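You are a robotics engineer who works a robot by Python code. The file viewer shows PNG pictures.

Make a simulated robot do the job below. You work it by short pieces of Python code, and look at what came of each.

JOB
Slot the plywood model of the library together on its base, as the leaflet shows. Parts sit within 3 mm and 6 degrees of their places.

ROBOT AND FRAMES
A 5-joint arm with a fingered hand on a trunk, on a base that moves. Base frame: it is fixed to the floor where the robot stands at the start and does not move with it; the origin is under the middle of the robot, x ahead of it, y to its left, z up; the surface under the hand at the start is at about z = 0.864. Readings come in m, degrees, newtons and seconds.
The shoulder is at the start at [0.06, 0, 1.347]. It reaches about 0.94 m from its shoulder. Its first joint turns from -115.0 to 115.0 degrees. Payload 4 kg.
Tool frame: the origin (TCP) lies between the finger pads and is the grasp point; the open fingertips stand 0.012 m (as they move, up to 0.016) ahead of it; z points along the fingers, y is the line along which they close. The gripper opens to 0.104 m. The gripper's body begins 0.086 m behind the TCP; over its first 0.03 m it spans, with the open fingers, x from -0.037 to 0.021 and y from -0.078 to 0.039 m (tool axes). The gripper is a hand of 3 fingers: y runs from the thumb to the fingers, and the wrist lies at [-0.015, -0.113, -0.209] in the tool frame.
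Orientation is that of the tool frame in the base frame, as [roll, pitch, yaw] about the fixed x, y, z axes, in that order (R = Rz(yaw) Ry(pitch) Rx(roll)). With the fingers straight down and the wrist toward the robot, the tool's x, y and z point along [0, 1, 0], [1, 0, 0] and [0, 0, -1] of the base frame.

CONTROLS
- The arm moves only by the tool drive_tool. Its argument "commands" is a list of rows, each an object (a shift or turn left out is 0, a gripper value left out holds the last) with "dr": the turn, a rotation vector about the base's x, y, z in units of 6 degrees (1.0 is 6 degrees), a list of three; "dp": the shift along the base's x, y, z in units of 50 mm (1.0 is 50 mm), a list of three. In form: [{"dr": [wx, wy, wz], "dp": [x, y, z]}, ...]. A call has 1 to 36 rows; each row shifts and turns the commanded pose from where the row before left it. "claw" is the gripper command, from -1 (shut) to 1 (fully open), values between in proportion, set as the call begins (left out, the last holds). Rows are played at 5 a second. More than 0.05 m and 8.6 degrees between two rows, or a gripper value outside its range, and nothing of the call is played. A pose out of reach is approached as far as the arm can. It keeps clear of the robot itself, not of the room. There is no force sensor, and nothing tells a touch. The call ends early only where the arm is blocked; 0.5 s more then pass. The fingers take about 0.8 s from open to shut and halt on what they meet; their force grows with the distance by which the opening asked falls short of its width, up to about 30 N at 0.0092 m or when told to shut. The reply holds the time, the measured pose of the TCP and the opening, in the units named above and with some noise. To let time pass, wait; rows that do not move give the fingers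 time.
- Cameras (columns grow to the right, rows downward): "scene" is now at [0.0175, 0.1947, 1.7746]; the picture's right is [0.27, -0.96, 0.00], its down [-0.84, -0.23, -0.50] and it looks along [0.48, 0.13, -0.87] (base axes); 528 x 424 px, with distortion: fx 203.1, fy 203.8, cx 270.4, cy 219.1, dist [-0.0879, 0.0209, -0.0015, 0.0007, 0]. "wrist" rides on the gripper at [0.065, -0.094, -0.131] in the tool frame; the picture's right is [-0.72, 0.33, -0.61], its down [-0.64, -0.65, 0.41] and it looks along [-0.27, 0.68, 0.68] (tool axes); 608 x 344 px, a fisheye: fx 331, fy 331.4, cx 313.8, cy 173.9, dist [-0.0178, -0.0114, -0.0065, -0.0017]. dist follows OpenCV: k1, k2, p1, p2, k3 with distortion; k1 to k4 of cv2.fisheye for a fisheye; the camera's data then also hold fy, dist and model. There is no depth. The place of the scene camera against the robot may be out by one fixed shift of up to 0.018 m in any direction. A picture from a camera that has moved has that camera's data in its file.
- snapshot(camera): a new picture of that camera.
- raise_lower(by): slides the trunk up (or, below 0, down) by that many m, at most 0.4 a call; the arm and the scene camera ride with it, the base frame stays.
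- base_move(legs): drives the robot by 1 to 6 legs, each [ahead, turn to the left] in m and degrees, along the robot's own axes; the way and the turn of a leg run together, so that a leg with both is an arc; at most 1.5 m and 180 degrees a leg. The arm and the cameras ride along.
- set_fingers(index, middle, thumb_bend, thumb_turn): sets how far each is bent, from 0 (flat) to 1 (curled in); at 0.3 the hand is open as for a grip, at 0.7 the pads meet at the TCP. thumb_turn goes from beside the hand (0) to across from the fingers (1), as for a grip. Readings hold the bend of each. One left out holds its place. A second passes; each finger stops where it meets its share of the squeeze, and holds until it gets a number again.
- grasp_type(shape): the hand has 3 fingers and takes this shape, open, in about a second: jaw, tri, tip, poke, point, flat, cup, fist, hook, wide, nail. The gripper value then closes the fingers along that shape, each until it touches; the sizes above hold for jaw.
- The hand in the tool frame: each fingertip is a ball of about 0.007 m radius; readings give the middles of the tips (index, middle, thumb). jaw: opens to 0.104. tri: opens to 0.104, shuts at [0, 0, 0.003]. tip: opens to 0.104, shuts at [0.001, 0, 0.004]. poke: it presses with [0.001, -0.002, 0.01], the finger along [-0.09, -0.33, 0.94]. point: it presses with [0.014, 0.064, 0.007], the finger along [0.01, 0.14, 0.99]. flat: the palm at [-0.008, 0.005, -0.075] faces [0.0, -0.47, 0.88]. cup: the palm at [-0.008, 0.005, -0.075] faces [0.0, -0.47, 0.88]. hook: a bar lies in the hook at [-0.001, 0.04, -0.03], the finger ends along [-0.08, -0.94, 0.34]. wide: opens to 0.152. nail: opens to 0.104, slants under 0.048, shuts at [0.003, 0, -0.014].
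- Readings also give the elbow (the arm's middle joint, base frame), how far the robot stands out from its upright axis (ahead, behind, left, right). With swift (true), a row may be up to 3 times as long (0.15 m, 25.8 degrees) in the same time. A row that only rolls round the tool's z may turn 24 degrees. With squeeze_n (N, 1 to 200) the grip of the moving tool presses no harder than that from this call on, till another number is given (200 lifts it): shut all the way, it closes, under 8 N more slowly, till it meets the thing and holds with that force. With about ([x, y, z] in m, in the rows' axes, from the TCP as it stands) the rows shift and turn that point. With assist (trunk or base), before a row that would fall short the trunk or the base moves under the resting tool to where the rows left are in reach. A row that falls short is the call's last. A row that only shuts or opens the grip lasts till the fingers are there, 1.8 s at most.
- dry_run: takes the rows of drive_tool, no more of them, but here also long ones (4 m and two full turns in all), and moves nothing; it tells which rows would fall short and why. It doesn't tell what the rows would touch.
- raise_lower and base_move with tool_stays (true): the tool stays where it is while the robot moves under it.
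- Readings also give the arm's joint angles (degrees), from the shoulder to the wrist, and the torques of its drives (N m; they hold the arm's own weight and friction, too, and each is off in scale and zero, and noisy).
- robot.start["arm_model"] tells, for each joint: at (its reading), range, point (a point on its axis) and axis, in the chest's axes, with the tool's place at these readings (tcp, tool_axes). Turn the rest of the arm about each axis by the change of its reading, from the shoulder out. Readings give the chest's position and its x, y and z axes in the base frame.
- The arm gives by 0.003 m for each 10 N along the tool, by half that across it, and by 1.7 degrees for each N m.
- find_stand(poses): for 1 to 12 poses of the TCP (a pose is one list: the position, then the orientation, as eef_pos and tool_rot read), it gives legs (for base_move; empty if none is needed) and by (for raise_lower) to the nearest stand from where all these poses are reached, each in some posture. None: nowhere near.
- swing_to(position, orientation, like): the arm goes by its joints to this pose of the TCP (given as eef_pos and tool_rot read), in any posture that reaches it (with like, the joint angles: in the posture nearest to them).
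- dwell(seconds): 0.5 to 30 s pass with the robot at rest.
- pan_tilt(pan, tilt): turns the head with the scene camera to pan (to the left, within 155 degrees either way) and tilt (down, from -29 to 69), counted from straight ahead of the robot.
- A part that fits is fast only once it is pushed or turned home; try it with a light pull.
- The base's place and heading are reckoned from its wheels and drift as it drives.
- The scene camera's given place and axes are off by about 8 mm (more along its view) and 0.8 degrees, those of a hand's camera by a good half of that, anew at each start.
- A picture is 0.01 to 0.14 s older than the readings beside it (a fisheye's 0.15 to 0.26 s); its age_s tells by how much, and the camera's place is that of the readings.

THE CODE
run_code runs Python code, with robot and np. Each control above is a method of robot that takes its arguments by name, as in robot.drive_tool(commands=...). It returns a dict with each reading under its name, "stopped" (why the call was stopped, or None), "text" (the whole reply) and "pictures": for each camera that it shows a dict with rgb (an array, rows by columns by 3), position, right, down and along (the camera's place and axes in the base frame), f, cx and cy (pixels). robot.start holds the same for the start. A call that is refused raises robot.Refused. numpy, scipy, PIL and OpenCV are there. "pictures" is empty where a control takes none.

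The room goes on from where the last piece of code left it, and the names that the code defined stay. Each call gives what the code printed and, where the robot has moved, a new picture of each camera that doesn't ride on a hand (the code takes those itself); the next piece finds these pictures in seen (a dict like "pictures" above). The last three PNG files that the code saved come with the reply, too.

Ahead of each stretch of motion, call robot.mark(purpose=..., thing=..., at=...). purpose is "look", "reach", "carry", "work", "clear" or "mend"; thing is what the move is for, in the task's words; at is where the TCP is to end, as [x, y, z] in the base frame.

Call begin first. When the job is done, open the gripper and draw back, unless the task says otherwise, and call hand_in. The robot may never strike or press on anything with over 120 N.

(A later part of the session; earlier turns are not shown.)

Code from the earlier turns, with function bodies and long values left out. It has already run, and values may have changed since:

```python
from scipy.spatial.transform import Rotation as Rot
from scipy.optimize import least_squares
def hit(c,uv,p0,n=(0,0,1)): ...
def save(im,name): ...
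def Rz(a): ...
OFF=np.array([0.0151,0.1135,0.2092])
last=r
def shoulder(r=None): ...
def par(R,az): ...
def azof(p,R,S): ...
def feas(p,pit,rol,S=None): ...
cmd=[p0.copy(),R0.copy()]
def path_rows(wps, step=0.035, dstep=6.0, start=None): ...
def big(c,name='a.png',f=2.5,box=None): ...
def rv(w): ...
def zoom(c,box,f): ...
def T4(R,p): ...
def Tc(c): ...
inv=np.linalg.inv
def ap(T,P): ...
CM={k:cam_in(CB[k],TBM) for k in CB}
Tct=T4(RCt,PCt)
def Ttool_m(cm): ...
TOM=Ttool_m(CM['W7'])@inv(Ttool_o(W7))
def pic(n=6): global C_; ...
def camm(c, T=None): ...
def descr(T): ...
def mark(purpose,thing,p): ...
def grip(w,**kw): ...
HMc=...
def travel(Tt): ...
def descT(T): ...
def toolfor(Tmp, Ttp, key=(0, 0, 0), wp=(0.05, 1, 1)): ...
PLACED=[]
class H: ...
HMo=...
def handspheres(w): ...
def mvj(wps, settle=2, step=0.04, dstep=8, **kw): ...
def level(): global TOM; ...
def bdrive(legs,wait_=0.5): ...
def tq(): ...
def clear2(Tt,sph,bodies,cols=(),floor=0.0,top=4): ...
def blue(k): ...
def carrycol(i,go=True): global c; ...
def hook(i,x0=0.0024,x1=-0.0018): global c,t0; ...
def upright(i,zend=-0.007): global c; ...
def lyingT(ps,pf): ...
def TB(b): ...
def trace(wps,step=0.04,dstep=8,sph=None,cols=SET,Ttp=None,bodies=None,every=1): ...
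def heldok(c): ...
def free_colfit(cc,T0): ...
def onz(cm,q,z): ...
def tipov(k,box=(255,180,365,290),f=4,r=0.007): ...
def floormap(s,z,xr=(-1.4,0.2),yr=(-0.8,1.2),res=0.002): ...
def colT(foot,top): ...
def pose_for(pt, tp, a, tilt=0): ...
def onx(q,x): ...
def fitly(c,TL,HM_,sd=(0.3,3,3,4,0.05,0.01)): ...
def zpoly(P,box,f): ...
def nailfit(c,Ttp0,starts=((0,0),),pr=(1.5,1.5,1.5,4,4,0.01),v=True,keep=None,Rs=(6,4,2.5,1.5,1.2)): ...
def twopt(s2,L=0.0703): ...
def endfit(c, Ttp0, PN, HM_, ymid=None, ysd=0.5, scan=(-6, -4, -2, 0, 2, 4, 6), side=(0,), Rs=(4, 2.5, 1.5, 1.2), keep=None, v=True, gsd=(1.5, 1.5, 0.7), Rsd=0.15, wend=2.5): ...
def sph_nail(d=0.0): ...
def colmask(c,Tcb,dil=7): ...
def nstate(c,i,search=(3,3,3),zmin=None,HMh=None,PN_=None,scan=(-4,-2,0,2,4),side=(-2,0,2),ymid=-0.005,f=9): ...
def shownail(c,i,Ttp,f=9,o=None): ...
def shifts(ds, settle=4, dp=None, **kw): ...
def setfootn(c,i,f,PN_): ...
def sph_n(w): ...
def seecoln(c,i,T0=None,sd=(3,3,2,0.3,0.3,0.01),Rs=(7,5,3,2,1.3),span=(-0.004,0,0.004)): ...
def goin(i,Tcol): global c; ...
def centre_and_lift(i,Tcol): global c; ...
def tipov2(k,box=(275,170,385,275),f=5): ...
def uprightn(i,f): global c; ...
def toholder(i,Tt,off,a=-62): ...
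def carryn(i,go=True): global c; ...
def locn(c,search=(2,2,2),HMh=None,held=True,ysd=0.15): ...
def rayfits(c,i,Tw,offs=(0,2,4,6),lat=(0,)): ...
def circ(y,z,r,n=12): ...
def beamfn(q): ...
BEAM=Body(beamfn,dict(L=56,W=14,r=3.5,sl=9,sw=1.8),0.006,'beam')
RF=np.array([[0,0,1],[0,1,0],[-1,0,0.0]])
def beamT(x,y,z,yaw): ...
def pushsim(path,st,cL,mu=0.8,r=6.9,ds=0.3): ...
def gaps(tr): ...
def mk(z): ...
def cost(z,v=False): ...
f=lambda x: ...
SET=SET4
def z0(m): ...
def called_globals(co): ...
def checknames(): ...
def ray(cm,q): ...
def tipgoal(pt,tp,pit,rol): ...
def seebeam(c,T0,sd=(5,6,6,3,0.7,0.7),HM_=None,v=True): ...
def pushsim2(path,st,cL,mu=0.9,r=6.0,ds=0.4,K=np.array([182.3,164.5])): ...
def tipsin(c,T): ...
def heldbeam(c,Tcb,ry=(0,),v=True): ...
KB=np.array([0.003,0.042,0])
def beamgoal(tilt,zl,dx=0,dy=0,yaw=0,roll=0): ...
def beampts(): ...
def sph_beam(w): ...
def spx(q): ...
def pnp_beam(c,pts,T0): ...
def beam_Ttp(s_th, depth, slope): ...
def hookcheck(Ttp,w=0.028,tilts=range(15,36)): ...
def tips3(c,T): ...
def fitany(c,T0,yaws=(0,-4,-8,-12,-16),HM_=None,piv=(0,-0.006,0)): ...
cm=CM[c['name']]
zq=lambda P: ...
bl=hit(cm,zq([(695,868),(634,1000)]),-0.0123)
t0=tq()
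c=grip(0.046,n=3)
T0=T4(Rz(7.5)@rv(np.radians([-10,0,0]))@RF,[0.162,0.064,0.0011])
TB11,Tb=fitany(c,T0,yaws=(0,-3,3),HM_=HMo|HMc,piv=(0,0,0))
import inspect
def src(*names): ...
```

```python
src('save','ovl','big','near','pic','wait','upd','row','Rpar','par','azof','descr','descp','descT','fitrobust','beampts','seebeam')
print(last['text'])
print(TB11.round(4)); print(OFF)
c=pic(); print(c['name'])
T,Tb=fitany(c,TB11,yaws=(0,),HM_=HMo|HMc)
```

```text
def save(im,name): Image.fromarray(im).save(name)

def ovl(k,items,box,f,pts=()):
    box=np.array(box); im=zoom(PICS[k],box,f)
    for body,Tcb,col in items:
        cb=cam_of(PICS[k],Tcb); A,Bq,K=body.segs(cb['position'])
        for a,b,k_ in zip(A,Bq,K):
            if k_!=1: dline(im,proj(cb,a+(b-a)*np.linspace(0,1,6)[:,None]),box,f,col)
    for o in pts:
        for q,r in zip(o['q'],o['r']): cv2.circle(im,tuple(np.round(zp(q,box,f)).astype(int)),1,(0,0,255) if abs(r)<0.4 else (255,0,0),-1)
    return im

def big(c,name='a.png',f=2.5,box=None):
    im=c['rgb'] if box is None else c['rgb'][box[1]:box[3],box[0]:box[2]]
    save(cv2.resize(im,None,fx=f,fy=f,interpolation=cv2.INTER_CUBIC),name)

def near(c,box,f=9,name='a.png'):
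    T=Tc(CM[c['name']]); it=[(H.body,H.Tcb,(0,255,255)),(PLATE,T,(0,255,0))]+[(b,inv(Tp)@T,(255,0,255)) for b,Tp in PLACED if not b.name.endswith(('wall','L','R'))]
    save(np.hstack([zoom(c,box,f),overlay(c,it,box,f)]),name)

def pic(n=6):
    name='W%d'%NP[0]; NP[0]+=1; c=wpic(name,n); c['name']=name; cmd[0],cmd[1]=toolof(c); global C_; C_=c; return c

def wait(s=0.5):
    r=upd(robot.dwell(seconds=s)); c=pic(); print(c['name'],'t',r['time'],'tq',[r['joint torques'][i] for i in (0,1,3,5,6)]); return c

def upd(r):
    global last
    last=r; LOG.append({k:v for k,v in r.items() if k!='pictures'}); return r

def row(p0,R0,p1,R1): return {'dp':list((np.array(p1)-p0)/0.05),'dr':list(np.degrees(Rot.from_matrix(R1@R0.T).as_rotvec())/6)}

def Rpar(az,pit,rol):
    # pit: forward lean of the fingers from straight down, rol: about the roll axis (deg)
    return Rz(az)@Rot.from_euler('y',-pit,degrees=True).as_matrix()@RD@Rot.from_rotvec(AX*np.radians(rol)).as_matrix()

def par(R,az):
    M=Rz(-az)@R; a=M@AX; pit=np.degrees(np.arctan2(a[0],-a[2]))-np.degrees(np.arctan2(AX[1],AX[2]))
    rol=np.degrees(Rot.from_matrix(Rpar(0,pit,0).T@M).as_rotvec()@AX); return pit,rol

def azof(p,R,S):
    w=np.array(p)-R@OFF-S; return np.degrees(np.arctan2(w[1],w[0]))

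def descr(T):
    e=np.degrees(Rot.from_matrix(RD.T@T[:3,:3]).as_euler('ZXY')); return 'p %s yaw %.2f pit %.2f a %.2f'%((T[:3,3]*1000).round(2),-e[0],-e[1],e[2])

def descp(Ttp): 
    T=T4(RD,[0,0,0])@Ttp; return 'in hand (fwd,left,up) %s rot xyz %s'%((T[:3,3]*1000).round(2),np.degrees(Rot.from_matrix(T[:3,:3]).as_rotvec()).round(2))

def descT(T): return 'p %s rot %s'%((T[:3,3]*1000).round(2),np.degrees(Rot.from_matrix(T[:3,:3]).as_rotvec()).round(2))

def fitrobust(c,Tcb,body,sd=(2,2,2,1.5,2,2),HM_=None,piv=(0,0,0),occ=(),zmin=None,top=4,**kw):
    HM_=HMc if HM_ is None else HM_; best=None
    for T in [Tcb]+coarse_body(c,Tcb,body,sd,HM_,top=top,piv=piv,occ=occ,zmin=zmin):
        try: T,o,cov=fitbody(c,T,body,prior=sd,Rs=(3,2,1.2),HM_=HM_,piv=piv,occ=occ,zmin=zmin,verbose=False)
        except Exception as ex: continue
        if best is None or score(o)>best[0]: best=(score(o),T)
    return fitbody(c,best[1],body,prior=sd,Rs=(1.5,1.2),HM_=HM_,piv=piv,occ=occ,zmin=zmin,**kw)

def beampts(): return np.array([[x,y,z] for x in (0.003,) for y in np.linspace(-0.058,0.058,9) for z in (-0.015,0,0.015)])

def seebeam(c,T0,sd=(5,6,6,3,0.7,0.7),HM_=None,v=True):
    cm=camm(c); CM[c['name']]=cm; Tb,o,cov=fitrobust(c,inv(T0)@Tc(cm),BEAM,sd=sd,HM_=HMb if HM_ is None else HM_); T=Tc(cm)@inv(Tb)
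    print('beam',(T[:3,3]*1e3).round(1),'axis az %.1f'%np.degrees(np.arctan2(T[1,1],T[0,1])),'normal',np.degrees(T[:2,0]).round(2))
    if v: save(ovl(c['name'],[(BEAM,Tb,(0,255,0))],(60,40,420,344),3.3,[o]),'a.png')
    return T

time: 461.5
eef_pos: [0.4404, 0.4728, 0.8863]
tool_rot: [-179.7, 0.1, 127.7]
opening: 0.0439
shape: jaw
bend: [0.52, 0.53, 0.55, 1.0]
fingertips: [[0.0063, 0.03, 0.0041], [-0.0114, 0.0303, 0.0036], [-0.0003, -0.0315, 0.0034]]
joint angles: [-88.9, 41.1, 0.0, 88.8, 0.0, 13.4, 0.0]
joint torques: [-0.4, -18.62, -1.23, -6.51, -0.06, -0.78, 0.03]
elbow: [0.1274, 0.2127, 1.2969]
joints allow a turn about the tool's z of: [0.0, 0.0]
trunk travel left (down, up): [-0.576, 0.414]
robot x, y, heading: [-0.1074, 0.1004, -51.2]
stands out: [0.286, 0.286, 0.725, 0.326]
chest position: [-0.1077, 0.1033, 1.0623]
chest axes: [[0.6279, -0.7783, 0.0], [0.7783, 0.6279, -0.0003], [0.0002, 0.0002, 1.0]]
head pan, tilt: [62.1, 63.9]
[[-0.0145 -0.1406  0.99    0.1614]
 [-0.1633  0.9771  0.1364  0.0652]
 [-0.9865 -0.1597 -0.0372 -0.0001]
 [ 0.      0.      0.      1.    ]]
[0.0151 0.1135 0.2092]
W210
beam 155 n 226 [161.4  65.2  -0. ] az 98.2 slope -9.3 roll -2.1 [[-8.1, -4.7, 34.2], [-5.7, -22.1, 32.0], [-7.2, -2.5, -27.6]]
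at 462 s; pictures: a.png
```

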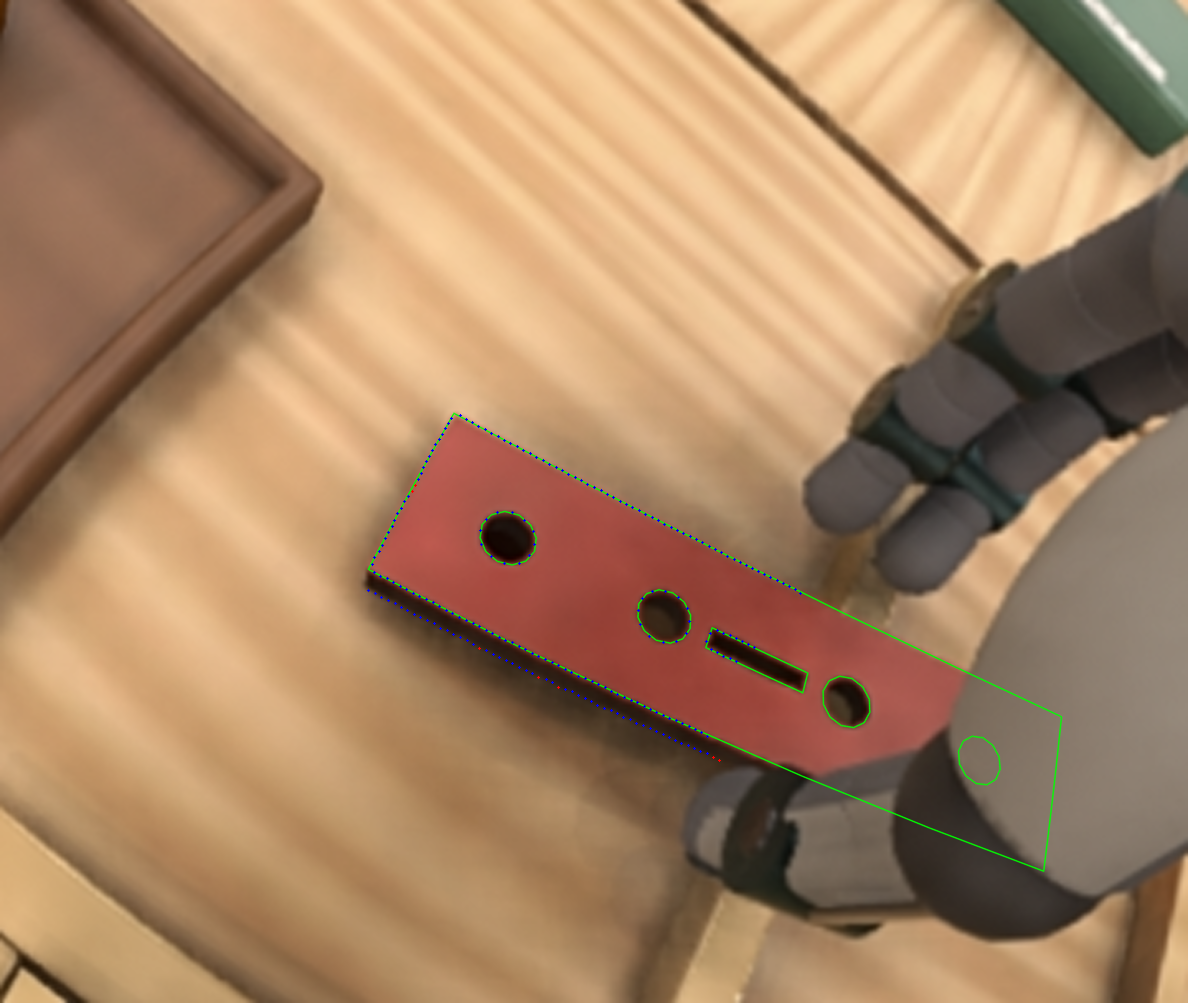

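```python
TB11=T.copy()
TIP30=np.array([[0.0063,0.023,0.0041],[-0.0114,0.0232,0.0036],[-0.0003,-0.0243,0.0034]])
def endgrip(Tb,st=-0.042,dep=-0.0008,aw=None):
    Ti=inv(TOM); S=shoulder()
    def pose(x): return TOM@T4(feas(x[:3],x[3],x[4],S),x[:3])
    def f(x):
        Q=ap(inv(Tb)@pose(x),TIP30)*1e3
        r=[(Q[0,0]+Q[1,0])/2-dep*1e3,Q[2,0]-dep*1e3,Q[2,1]-st*1e3,(Q[0,2]+Q[1,2])/2+Q[2,2],0.3*(Q[0,0]-Q[1,0]),0.3*(Q[0,2]-Q[1,2])]
        if aw is not None:
            R=pose(x)[:3,:3]; r.append(np.degrees(np.arctan2(R[2,0],-R[2,2]))-aw)
        return r
    s=least_squares(f,list(ap(Ti,ap(Tb,[0,st,0])))+[2,-8]); Tt=pose(s.x); print(descr(Tt),(ap(inv(Tb)@Tt,TIP30)*1e3).round(1).tolist()); return Tt,s.x[3],s.x[4]
for aw in (None,-5,-6.5):
    Tt,pit,rol=endgrip(TB11,aw=aw); Ttp=inv(Tt)@TB11; print(pit,rol,hookcheck(Ttp)); 
print(ap(TOM,cmd[0]),par(cmd[1],azof(cmd[0],cmd[1],shoulder())))
```

```text
p [167.87  25.02  11.15] yaw 7.47 pit -1.43 a -7.35 [[-0.8, -35.7, 23.7], [-0.8, -53.5, 23.7], [-0.8, -42.0, -23.7]]
-0.7901701889135871 -12.494349257230102 (20, 'p [-69.28 -34.38  99.14] yaw -0.19 pit 0.75 a -18.06', [(0.8, 'roof', 'index'), (5.6, 'front wall', 'index'), (7.6, 'dome B', 'index')], [(0.8, 'roof', 'index'), (2.6, 'front wall', 'index')])
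p [168.17  23.43  11.46] yaw 3.97 pit -0.77 a -5.07 [[-1.2, -38.7, 24.1], [-0.4, -56.3, 23.1], [-0.8, -42.0, -23.6]]
-0.46720234414664474 -8.532814799237553 (20, 'p [-69.22 -35.91  99.75] yaw -3.52 pit 2.05 a -15.63', [(2.1, 'roof', 'index'), (5.8, 'front wall', 'index'), (12.6, 'dome B', 'index')], [(2.2, 'roof', 'index'), (3.1, 'front wall', 'index')])
p [167.98  24.45  11.26] yaw 6.21 pit -1.19 a -6.52 [[-1.0, -36.8, 23.8], [-0.6, -54.5, 23.5], [-0.8, -42.0, -23.7]]
-0.6913683155408318 -11.061290324784345 (20, 'p [-69.26 -34.93  99.36] yaw -1.40 pit 1.22 a -17.19', [(1.2, 'roof', 'index'), (5.7, 'front wall', 'index'), (9.4, 'dome B', 'index')], [(1.3, 'roof', 'index'), (2.7, 'front wall', 'index')])
[0.166  0.0604 0.0117] (np.float64(-0.3256184578788677), np.float64(0.028292378490439037))
at 462 s; pictures: none, as the robot has not moved
```

```python
level()
Tt,pit,rol=endgrip(TB11,st=-0.041); TG_end=Tt
p0=ap(TOM,cmd[0]); p1=Tt[:3,3]
mark('reach','red beam',p1)
wps=[(p0+[0.0005,-0.012,0.005],pit*0.3,rol*0.35),(p1+[0,0,0.004],pit,rol*0.9),(p1,pit,rol)]
c=mvj(wps,settle=4,dstep=7)
T,Tb=fitany(c,TB11,yaws=(0,),HM_=HMo|HMc); print(descr(Ttool_m(camm(c))))
```

```text
p [167.73  26.01  10.98] yaw 7.50 pit -1.43 a -7.30 [[-0.9, -34.7, 23.7], [-0.7, -52.4, 23.7], [-0.8, -41.0, -23.7]]
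W211 t 463.0   open 0.0441 J [-86.6, 41.5, 87.4, 14.8, -12.4]
beam 273 n 346 [161.   65.6  -1.2] az 97.8 slope -9.8 roll -1.9 [[-1.0, -35.1, 30.1], [-0.7, -52.8, 30.4], [-0.9, -41.6, -31.4]]
p [166.6   25.84  10.42] yaw 7.42 pit -1.42 a -7.28
at 463 s; pictures: scene, a.png
```

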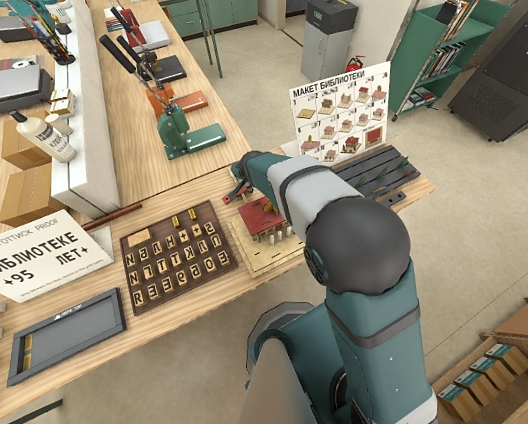

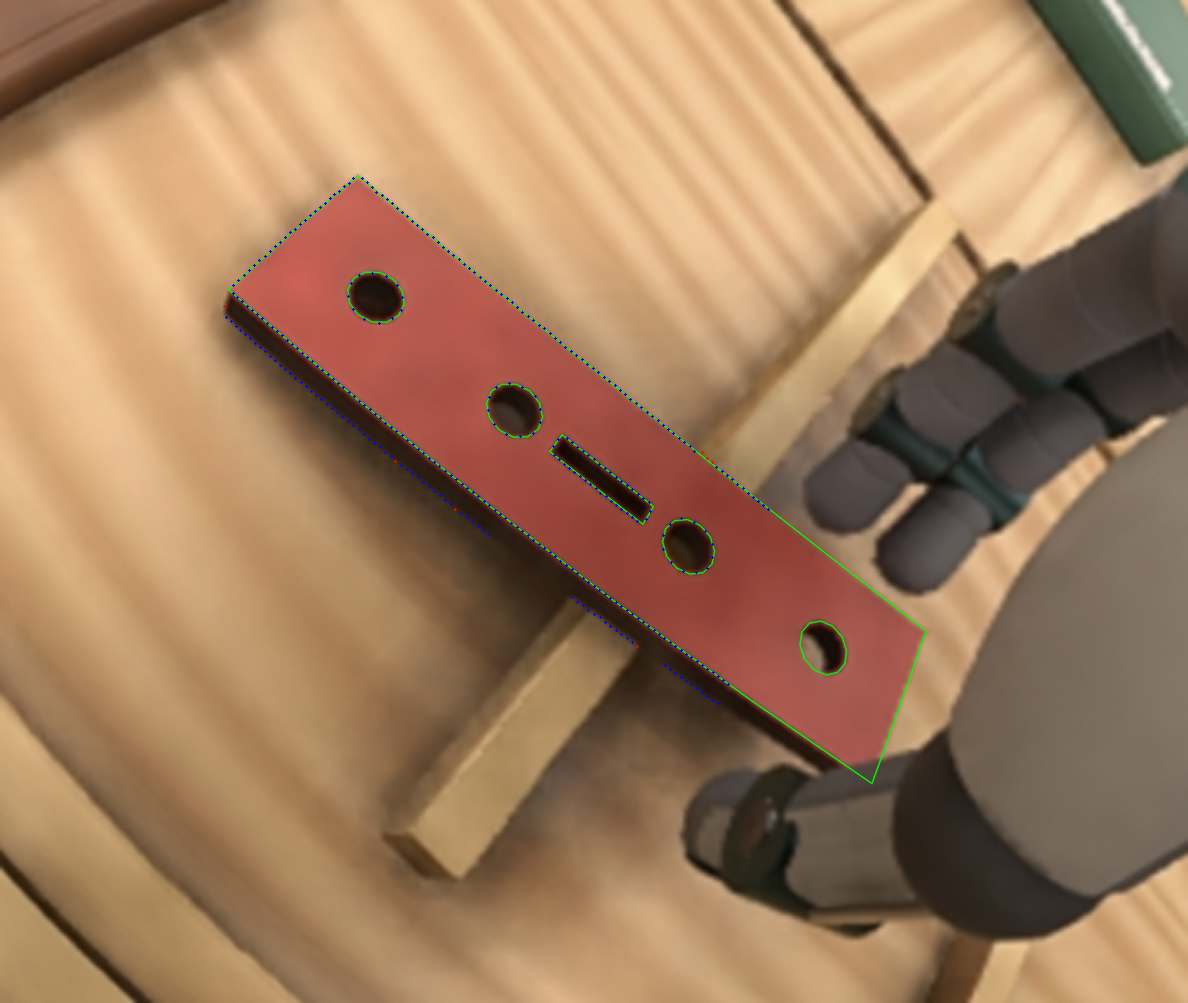

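```python
TB12=T.copy()
c=grip(None,n=3,squeeze_n=8)
T,Tb=fitany(c,TB12,yaws=(0,-3,3),HM_=HMo|HMc); print(descr(Ttool_m(camm(c))))
```

```text
W212 t 464.4  open 0.0261 [[0.0063, 0.0188, 0.0042], [-0.0112, 0.0184, 0.0034], [-0.0001, -0.0224, 0.0026]] [0.61, 0.61, 0.59, 1.0] tq [-0.43, -19.0, -6.39, -0.82, 0.05]
beam 277 n 344 [158.1  65.5  -1.2] az 96.8 slope -9.9 roll -1.8 [[-0.9, -35.1, 22.3], [-0.9, -52.6, 22.2], [-1.8, -42.1, -18.8]]
p [166.6   25.85  10.41] yaw 7.42 pit -1.41 a -7.28
at 464 s; pictures: scene, a.png
```

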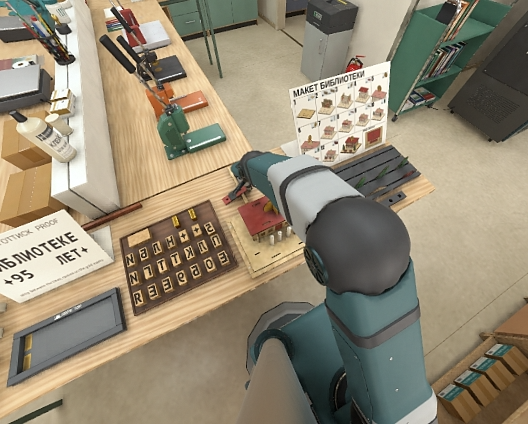

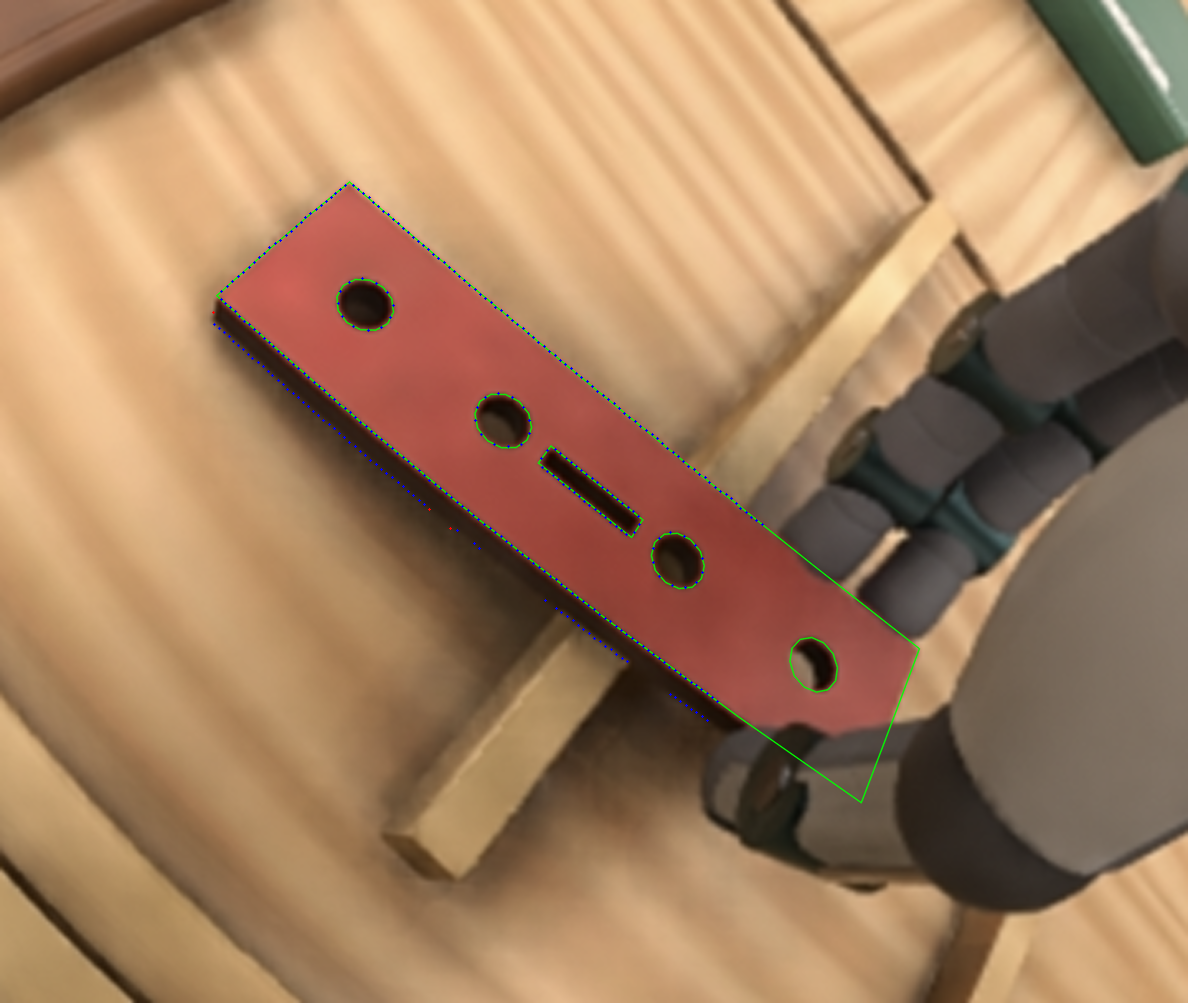

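```python
H.body=BEAM; H.Tcb=Tb; H.Ttp=Tct@inv(Tb); Ttp0=H.Ttp.copy(); print(hookcheck(H.Ttp))
mark('carry','red beam',[-0.069,-0.035,0.10])
c=shifts([(0,0,3),(0,0,8),(0,0,15),(0,0,25)],settle=2)
def heldb(c,v=True):
    T0=Tc(camm(c))@inv(H.Tcb); T,Tb=fitany(c,T0,yaws=(0,),HM_=HMo|HMc); d=inv(H.Tcb@inv(Tb)); H.Tcb=Tb; H.Ttp=Tct@inv(Tb); print('in-hand change',descT(inv(Ttp0)@H.Ttp),'open',c['r']['opening']); return T
T=heldb(c)
```

```text
(21, 'p [-66.25 -33.53 100.65] yaw 1.01 pit 0.23 a -18.35', [(2.0, 'roof', 'index'), (3.9, 'front wall', 'index'), (5.4, 'dome B', 'index')], [(1.4, 'front wall', 'index'), (2.1, 'roof', 'index')])
W213 t 465.8  tq [-0.16, -18.51, -7.09, -0.75, 0.05]
beam 332 n 367 [159.2  64.7  26.6] az 97.8 slope -11.4 roll -2.8 [[-0.8, -35.4, 22.1], [-0.3, -52.9, 21.6], [-1.0, -41.8, -19.1]]
in-hand change p [ 0.51 -0.05 -0.37] rot [-0.99  0.72 -1.45] open 0.0261
at 466 s; pictures: scene, a.png
```

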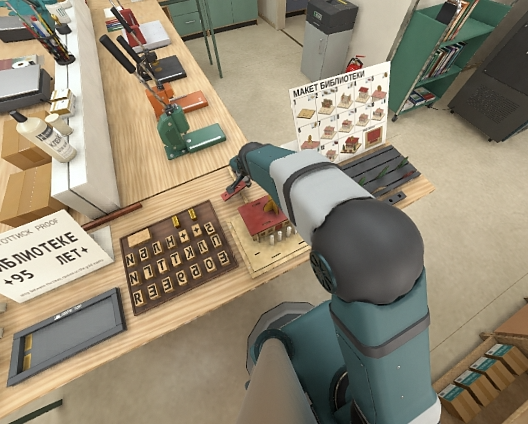

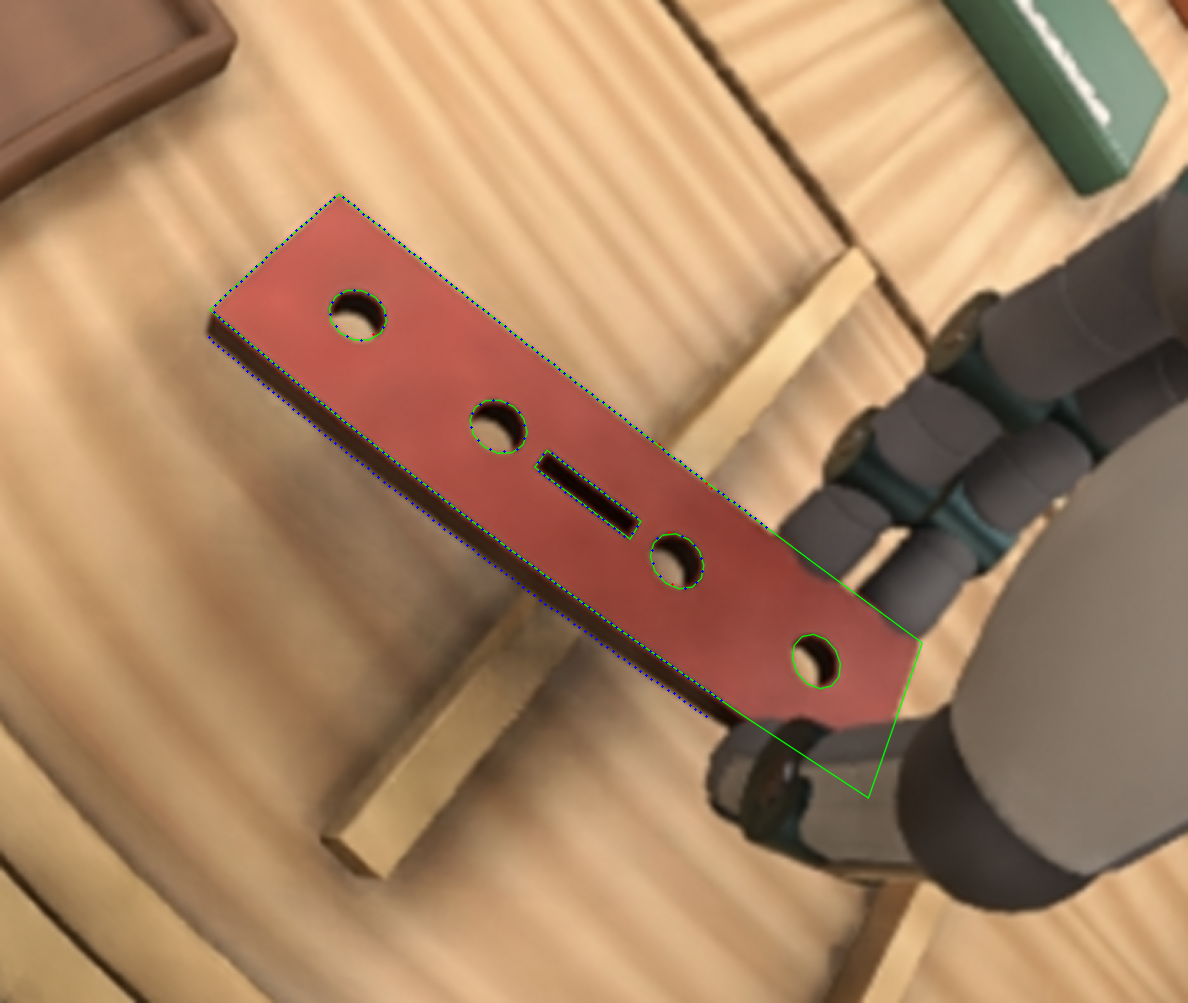

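```python
hc=hookcheck(H.Ttp); print(hc); tilt=hc[0]
Tg=beamgoal(tilt,0.0612+0.006*np.tan(np.radians(tilt))); Tt=Tg@inv(H.Ttp); s=travel(Tt)
def beamclear(Tb,cols=SET):
    P=np.array([[x,y,z] for x in (-0.003,0.003) for y in np.linspace(-0.058,0.058,25) for z in (-0.015,0,0.015)])
    return clear2(Tb,(P,np.zeros(len(P)),['beam']*len(P)),PLACED,cols,top=1)
def tr2(wps,step=0.04,dstep=7,w=0.028,every=1):
    rows,pp,RR=path_rows([(ap(inv(TOM),w_[0]),)+tuple(w_[1:]) for w_ in wps],step,dstep); p,R=np.array(cmd[0]),cmd[1]; S=shoulder()
    for k,r_ in enumerate(rows):
        p=p+np.array(r_['dp'])*0.05; R=rv(np.radians(np.array(r_['dr'])*6))@R; Tt=TOM@T4(R,p)
        if k%every==0 or k==len(rows)-1: print(k,descr(Tt),'wd %.3f'%np.linalg.norm(p-R@OFF-S),clear2(Tt,handspheres(w),PLACED,SET,top=1),beamclear(Tt@H.Ttp) if H.body is not None else '')
    print(robot.dry_run(commands=rows)['text'][:300]); return rows
p0=ap(TOM,cmd[0]); pit,rol=par(cmd[1],azof(cmd[0],cmd[1],shoulder())); print(p0,pit,rol)
wps=[(p0+[0,0.002,0.015],pit,rol),(p0+[-0.005,0.010,0.05],pit,rol,0.02),([0.135,0.055,0.125],pit,rol,0.022),([0.09,0.068,0.138],pit,rol,0.022),([0.0,0.070,0.138],pit,rol,0.022),([-0.05,0.060,0.138],pit,rol,0.022),([-0.075,0.048,0.136],pit,rol,0.015),([-0.082,0.043,0.135],pit,rol,0.01)]
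rows=tr2(wps)
```

```text
(20, 'p [-66.66 -34.46  98.77] yaw 0.30 pit 1.28 a -15.91', [(0.8, 'roof', 'index'), (3.3, 'front wall', 'index'), (7.9, 'dome B', 'index')], [(0.6, 'front wall', 'index'), (0.8, 'roof', 'index')])
travel -0.0692 wrist radial 0.329 azimuth -19.18
[0.168  0.0252 0.0387] -0.8743658909853309 -12.387014751682438
0 p [168.04  27.22  53.72] yaw 7.57 pit -1.50 a -7.27 wd 0.560 [(41.4, 'floor', 'index')] [(26.5, 'floor', 'beam')]
1 p [165.54  31.22  71.22] yaw 7.90 pit -1.50 a -7.27 wd 0.560 [(58.9, 'floor', 'index')] [(44.0, 'floor', 'beam')]
2 p [163.04  35.22  88.72] yaw 8.25 pit -1.50 a -7.27 wd 0.561 [(72.7, 'roof', 'thumb')] [(61.5, 'floor', 'beam')]
3 p [153.69  41.81 100.81] yaw 8.80 pit -1.50 a -7.27 wd 0.554 [(68.1, 'roof', 'thumb')] [(73.6, 'floor', 'beam')]
4 p [144.35  48.41 112.91] yaw 9.38 pit -1.50 a -7.27 wd 0.548 [(66.2, 'roof', 'thumb')] [(66.3, 'roof', 'beam')]
5 p [135.  55. 125.] yaw 9.97 pit -1.50 a -7.27 wd 0.542 [(64.9, 'roof', 'thumb')] [(60.9, 'roof', 'beam')]
6 p [120.    59.33 129.33] yaw 10.38 pit -1.50 a -7.27 wd 0.529 [(55.2, 'roof', 'thumb')] [(50.4, 'roof', 'beam')]
7 p [105.    63.67 133.67] yaw 10.81 pit -1.50 a -7.27 wd 0.516 [(48.3, 'roof', 'thumb')] [(43.0, 'roof', 'beam')]
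8 p [ 90.  68. 138.] yaw 11.25 pit -1.50 a -7.27 wd 0.503 [(45.1, 'roof', 'thumb')] [(40.4, 'roof', 'beam')]
9 p [ 72.   68.4 138. ] yaw 11.34 pit -1.50 a -7.27 wd 0.486 [(42.1, 'roof', 'thumb')] [(38.3, 'roof', 'beam')]
10 p [ 54.   68.8 138. ] yaw 11.43 pit -1.50 a -7.27 wd 0.469 [(41.8, 'back wall', 'thumb')] [(38.3, 'roof', 'beam')]
11 p [ 36.   69.2 138. ] yaw 11.52 pit -1.50 a -7.27 wd 0.452 [(34.1, 'dome A', 'thumb')] [(32.2, 'dome A', 'beam')]
12 p [ 18.   69.6 138. ] yaw 11.63 pit -1.50 a -7.27 wd 0.436 [(32.5, 'dome A', 'thumb')] [(25.5, 'dome A', 'beam')]
13 p [  0.  70. 138.] yaw 11.74 pit -1.50 a -7.27 wd 0.419 [(37.2, 'dome A', 'middle')] [(28.2, 'dome A', 'beam')]
14 p [-16.67  66.67 138.  ] yaw 11.40 pit -1.50 a -7.27 wd 0.404 [(28.4, 'dome A', 'middle')] [(27.6, 'dome A', 'beam')]
15 p [-33.33  63.33 138.  ] yaw 11.05 pit -1.50 a -7.27 wd 0.388 [(25.9, 'dome A', 'middle')] [(29.7, 'dome A', 'beam')]
16 p [-50.  60. 138.] yaw 10.66 pit -1.50 a -7.27 wd 0.373 [(31.0, 'dome A', 'middle')] [(36.4, 'roof', 'beam')]
17 p [-62.5  54.  137. ] yaw 9.89 pit -1.50 a -7.27 wd 0.361 [(36.1, 'dome A', 'middle')] [(35.6, 'roof', 'beam')]
18 p [-75.  48. 136.] yaw 9.07 pit -1.50 a -7.27 wd 0.350 [(38.0, 'roof', 'index')] [(39.1, 'roof', 'beam')]
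19 p [-82.  43. 135.] yaw 8.36 pit -1.50 a -7.27 wd 0.343 [(38.2, 'roof', 'index')] [(42.0, 'roof', 'beam')]
every row is in reach
fingertips at the last pose, as now bent (base frame): [[0.264, 0.324, 1.002], [0.277, 0.313, 1.004], [0.241, 0.291, 1.005]]
at 466 s; pictures: scene
```

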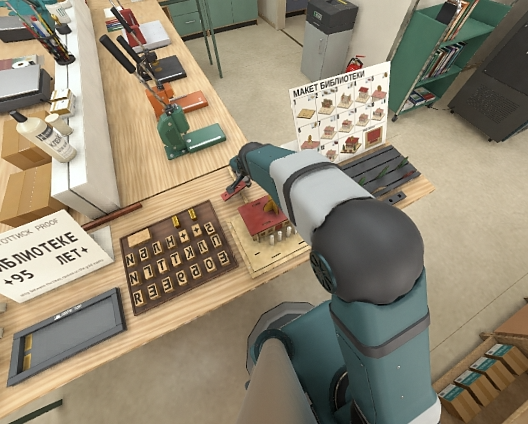

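```python
c=mvj([(p0+[0,0,0.010],pit,rol),(p0+[-0.004,0,0.05],pit,rol,0.02),([0.150,0.024,0.118],pit,rol,0.021),([0.146,0.024,0.126],pit,rol)],settle=1)
T=heldb(c)
if abs(last['opening']-0.0261)<0.002 and np.degrees(Rot.from_matrix((inv(Ttp0)@H.Ttp)[:3,:3]).magnitude())<5:
    c=bdrive([(s,0)],wait_=0); T=heldb(c)
```

```text
W214 t 467.6   open 0.026 J [-86.3, 29.3, 88.4, 26.1, -12.7]
beam 335 n 367 [136.2  63.2 111.4] az 97.8 slope -11.7 roll -2.6 [[-0.8, -35.5, 22.0], [-0.3, -53.0, 21.6], [-1.1, -41.8, -19.2]]
in-hand change p [ 0.68 -0.04 -0.36] rot [-1.07  0.63 -1.58] open 0.026
W215 t 468.8   base [ -0.496    0.1066 -89.1155] -> [ -0.4976   0.1773 -89.2255]
beam 333 n 367 [134.7 132.7 111.7] az 97.8 slope -11.7 roll -2.7 [[-0.9, -35.5, 22.0], [-0.4, -53.0, 21.5], [-1.2, -41.8, -19.2]]
in-hand change p [ 0.75 -0.05 -0.33] rot [-1.08  0.6  -1.6 ] open 0.026
at 469 s; pictures: scene, a.png
```

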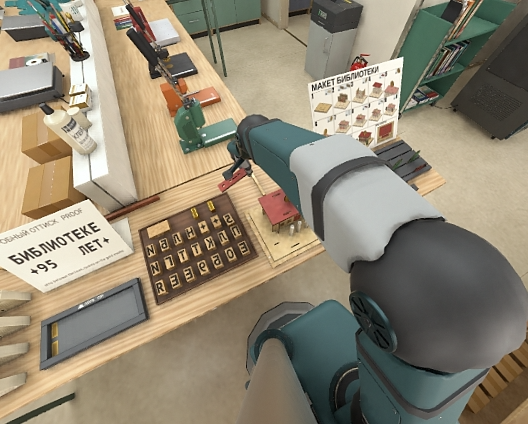

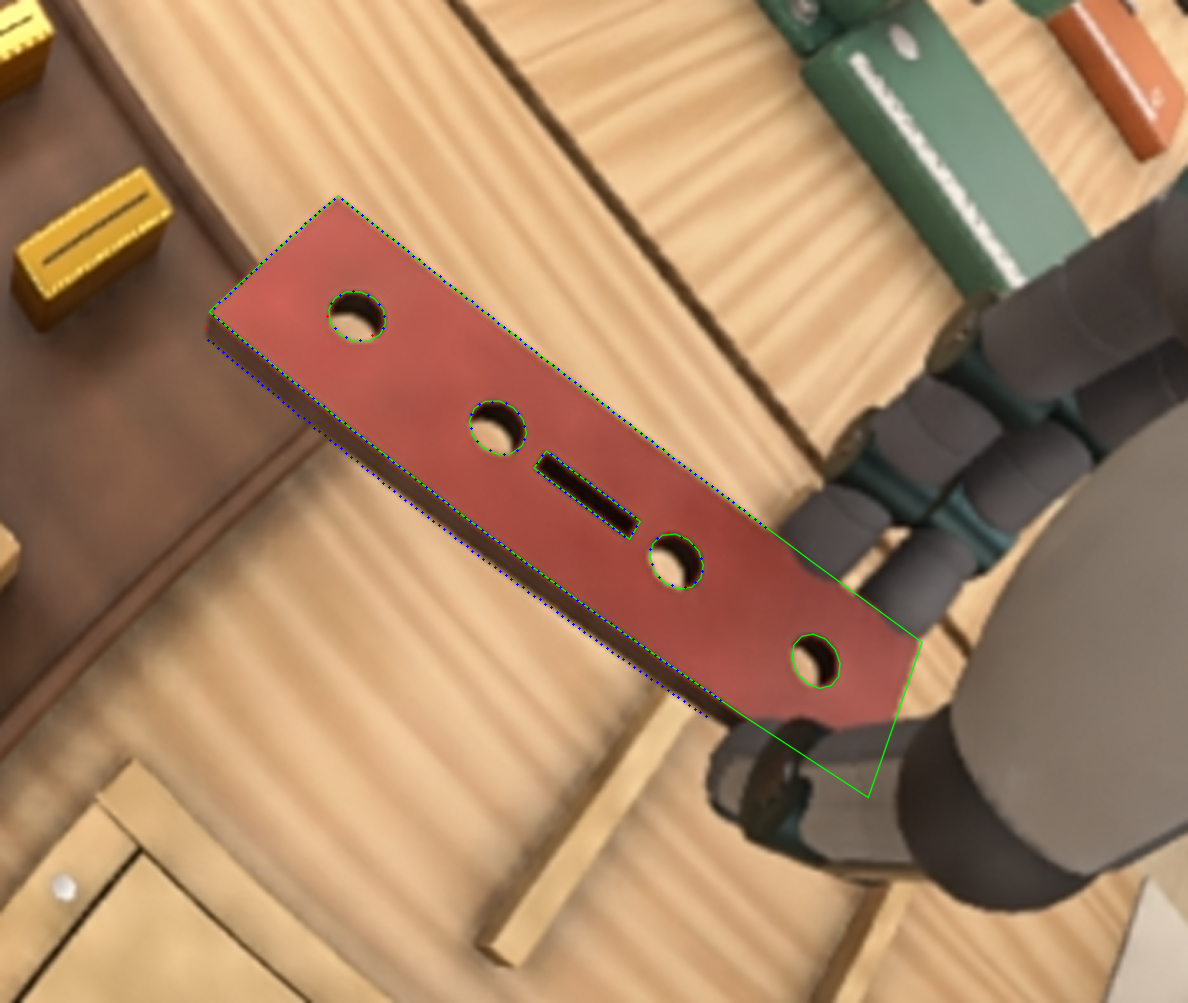

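```python
level(); hc=hookcheck(H.Ttp); print(hc); tilt=hc[0]
Tg=beamgoal(tilt,0.0612+0.006*np.tan(np.radians(tilt))); H.goal=Tg
Tt,e=toolfor(Tg,H.Ttp,KB,wp=(1,1,0.3)); print(descr(Tt),e); 
Ti=inv(TOM); pitg,rolg=par((Ti@Tt)[:3,:3],azof((Ti@Tt)[:3,3],(Ti@Tt)[:3,:3],shoulder())); print(pitg,rolg)
p0=ap(TOM,cmd[0]); pit,rol=par(cmd[1],azof(cmd[0],cmd[1],shoulder())); print(p0,pit,rol)
pg=Tt[:3,3]
def mix(f): return pit+(pitg-pit)*f,rol+(rolg-rol)*f
wps=[(p0+[-0.012,0,0.002],)+mix(0),([0.06,0.085,0.132],)+mix(0.1)+(0.025,),([-0.02,0.068,0.134],)+mix(0.35)+(0.025,),([-0.065,0.042,0.132],)+mix(0.6)+(0.022,),([-0.082,0.005,0.126],)+mix(0.85)+(0.02,),(pg+[-0.012,0.008,0.020],)+mix(1)+(0.016,),(pg+[-0.011,0,0.017],)+mix(1)]
rows=tr2(wps)
```

```text
(20, 'p [-66.76 -34.44  98.89] yaw 0.17 pit 1.20 a -15.76', [(0.9, 'roof', 'index'), (3.4, 'front wall', 'index'), (8.0, 'dome B', 'index')], [(0.7, 'front wall', 'index'), (0.9, 'roof', 'index')])
p [-66.76 -34.38  99.04] yaw 0.17 pit 1.20 a -15.88 [ 0.0056  0.0058 -0.1106]
3.9369601661414606 -24.669043399609006
[0.1434 0.0933 0.1242] -0.7892840036909234 -12.636730548535951
0 p [131.41  93.26 126.18] yaw 7.23 pit -1.44 a -7.43 wd 0.541 [(62.3, 'roof', 'thumb')] [(68.4, 'roof', 'beam')]
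1 p [107.61  90.5  128.12] yaw 7.20 pit -1.33 a -7.69 wd 0.518 [(45.3, 'roof', 'thumb')] [(49.3, 'roof', 'beam')]
2 p [ 83.8   87.75 130.06] yaw 7.14 pit -1.22 a -7.95 wd 0.495 [(35.5, 'roof', 'thumb')] [(36.5, 'roof', 'beam')]
3 p [ 60.  85. 132.] yaw 7.05 pit -1.11 a -8.22 wd 0.473 [(36.0, 'roof', 'thumb')] [(35.4, 'roof', 'beam')]
4 p [ 40.    80.75 132.5 ] yaw 7.10 pit -0.91 a -8.72 wd 0.453 [(35.5, 'roof', 'index')] [(34.4, 'roof', 'beam')]
5 p [ 20.   76.5 133. ] yaw 7.11 pit -0.71 a -9.22 wd 0.434 [(34.8, 'roof', 'index')] [(31.1, 'dome A', 'beam')]
6 p [ -0.    72.25 133.5 ] yaw 7.07 pit -0.52 a -9.73 wd 0.415 [(35.3, 'roof', 'index')] [(28.8, 'dome A', 'beam')]
7 p [-20.  68. 134.] yaw 6.97 pit -0.34 a -10.25 wd 0.396 [(26.5, 'dome A', 'middle')] [(26.9, 'dome A', 'beam')]
8 p [-35.    59.33 133.33] yaw 6.57 pit -0.11 a -10.94 wd 0.381 [(20.2, 'dome A', 'middle')] [(26.7, 'dome A', 'beam')]
9 p [-50.    50.67 132.67] yaw 6.10 pit 0.12 a -11.64 wd 0.367 [(23.3, 'dome A', 'middle')] [(25.1, 'roof', 'beam')]
10 p [-65.  42. 132.] yaw 5.55 pit 0.33 a -12.36 wd 0.353 [(28.8, 'dome B', 'middle')] [(23.3, 'roof', 'beam')]
11 p [-70.67  29.67 130.  ] yaw 4.69 pit 0.53 a -13.07 wd 0.347 [(22.1, 'dome B', 'middle')] [(21.0, 'roof', 'beam')]
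12 p [-76.33  17.33 128.  ] yaw 3.81 pit 0.73 a -13.80 wd 0.342 [(19.9, 'dome B', 'middle')] [(21.6, 'roof', 'beam')]
13 p [-82.   5. 126.] yaw 2.90 pit 0.90 a -14.54 wd 0.338 [(22.6, 'dome B', 'middle')] [(24.7, 'roof', 'beam')]
14 p [-80.92  -5.46 123.68] yaw 2.12 pit 1.01 a -14.98 wd 0.339 [(19.0, 'dome B', 'index')] [(22.0, 'roof', 'beam')]
15 p [-79.84 -15.92 121.36] yaw 1.37 pit 1.10 a -15.43 wd 0.341 [(16.2, 'dome B', 'index')] [(19.6, 'roof', 'beam')]
16 p [-78.76 -26.38 119.04] yaw 0.63 pit 1.20 a -15.88 wd 0.343 [(16.7, 'dome B', 'index')] [(15.5, 'col3', 'beam')]
17 p [-77.76 -34.38 116.04] yaw -0.30 pit 1.20 a -15.88 wd 0.345 [(18.8, 'dome B', 'index')] [(10.3, 'col3', 'beam')]
every row is in reach
fingertips at the last pose, as now bent (base frame): [[0.319, 0.263, 0.984], [0.33, 0.251, 0.989], [0.291, 0.234, 0.986]]
at 469 s; pictures: scene
```

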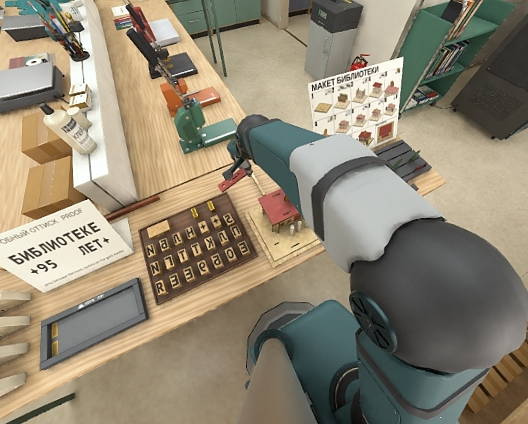

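```python
c=mvj(wps,settle=4,dstep=7)
T=heldb(c); big(c,'b.png',2.2)
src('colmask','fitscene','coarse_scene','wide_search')
```

```text
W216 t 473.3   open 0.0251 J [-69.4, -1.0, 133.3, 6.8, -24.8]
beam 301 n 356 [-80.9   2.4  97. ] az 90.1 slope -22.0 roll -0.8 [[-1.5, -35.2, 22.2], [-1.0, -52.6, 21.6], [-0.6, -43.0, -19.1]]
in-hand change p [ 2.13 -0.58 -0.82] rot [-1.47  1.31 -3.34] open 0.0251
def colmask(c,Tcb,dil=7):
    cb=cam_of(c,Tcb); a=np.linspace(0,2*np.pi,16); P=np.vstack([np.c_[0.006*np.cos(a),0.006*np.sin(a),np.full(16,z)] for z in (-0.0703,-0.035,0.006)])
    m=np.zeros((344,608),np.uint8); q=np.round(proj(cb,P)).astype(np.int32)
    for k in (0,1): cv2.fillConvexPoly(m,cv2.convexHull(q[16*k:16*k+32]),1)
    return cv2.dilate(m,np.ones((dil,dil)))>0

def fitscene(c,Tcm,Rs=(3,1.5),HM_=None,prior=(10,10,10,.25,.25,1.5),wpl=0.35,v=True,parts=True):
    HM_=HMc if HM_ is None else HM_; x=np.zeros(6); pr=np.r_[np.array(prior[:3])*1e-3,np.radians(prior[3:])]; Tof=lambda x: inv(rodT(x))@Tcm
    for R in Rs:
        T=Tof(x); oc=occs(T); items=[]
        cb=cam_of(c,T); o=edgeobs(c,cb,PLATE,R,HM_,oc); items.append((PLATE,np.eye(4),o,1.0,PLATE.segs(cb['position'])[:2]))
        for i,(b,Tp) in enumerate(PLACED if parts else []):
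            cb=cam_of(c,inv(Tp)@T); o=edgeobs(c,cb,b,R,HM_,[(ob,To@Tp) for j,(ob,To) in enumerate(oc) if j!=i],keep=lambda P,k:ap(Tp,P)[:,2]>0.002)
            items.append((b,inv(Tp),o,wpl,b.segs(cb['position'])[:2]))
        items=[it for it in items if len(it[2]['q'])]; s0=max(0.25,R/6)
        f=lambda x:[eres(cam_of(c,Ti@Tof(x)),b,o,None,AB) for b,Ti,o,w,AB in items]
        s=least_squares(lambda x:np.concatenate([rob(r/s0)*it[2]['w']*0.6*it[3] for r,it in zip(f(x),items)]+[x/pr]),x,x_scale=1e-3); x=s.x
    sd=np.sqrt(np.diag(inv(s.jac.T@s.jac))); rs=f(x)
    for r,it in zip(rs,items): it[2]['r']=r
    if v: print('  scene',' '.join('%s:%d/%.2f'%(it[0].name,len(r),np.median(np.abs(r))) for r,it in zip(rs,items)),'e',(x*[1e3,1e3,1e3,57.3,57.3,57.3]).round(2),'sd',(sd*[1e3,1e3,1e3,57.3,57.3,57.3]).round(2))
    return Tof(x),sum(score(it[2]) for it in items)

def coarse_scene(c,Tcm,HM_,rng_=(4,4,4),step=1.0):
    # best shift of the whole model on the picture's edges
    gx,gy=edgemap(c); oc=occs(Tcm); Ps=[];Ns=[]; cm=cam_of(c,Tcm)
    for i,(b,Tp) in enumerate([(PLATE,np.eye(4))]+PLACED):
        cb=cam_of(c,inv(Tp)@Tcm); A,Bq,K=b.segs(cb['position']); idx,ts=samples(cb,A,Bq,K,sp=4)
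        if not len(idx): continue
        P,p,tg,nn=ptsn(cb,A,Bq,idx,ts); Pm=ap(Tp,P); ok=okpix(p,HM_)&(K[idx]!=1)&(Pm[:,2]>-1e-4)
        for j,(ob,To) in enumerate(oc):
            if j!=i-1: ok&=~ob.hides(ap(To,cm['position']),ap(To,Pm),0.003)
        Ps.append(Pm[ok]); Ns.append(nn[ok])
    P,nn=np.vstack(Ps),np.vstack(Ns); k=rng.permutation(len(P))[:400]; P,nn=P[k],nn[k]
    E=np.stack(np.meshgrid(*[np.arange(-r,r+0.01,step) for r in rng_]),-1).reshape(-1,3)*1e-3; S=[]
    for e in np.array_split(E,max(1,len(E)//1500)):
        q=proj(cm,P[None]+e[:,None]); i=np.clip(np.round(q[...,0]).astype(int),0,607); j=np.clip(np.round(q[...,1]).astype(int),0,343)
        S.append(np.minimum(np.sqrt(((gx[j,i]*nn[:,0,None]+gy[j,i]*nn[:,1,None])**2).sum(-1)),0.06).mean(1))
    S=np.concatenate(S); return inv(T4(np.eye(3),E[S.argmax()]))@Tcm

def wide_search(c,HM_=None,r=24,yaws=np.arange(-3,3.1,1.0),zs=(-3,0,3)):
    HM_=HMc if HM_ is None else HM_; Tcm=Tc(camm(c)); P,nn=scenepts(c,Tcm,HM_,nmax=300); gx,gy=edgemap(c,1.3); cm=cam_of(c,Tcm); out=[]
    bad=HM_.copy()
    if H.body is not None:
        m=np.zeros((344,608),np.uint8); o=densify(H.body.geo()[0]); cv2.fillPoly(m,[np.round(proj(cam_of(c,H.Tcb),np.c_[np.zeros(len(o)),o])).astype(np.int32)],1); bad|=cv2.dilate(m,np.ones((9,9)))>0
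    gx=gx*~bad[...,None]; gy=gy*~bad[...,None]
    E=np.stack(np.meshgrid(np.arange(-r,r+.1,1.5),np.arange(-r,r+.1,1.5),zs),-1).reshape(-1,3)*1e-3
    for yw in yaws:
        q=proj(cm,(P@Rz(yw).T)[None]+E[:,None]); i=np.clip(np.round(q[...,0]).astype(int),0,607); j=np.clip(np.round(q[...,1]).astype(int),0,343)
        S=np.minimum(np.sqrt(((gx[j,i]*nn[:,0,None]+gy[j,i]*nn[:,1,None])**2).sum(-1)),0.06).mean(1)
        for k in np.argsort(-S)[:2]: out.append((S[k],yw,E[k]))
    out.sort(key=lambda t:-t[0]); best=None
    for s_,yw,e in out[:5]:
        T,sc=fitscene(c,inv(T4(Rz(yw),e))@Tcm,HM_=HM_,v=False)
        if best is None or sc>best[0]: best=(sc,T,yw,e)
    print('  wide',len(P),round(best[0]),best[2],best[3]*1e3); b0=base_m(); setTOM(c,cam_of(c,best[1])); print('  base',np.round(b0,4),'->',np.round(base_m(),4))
at 473 s; pictures: scene, a.png, b.png
```

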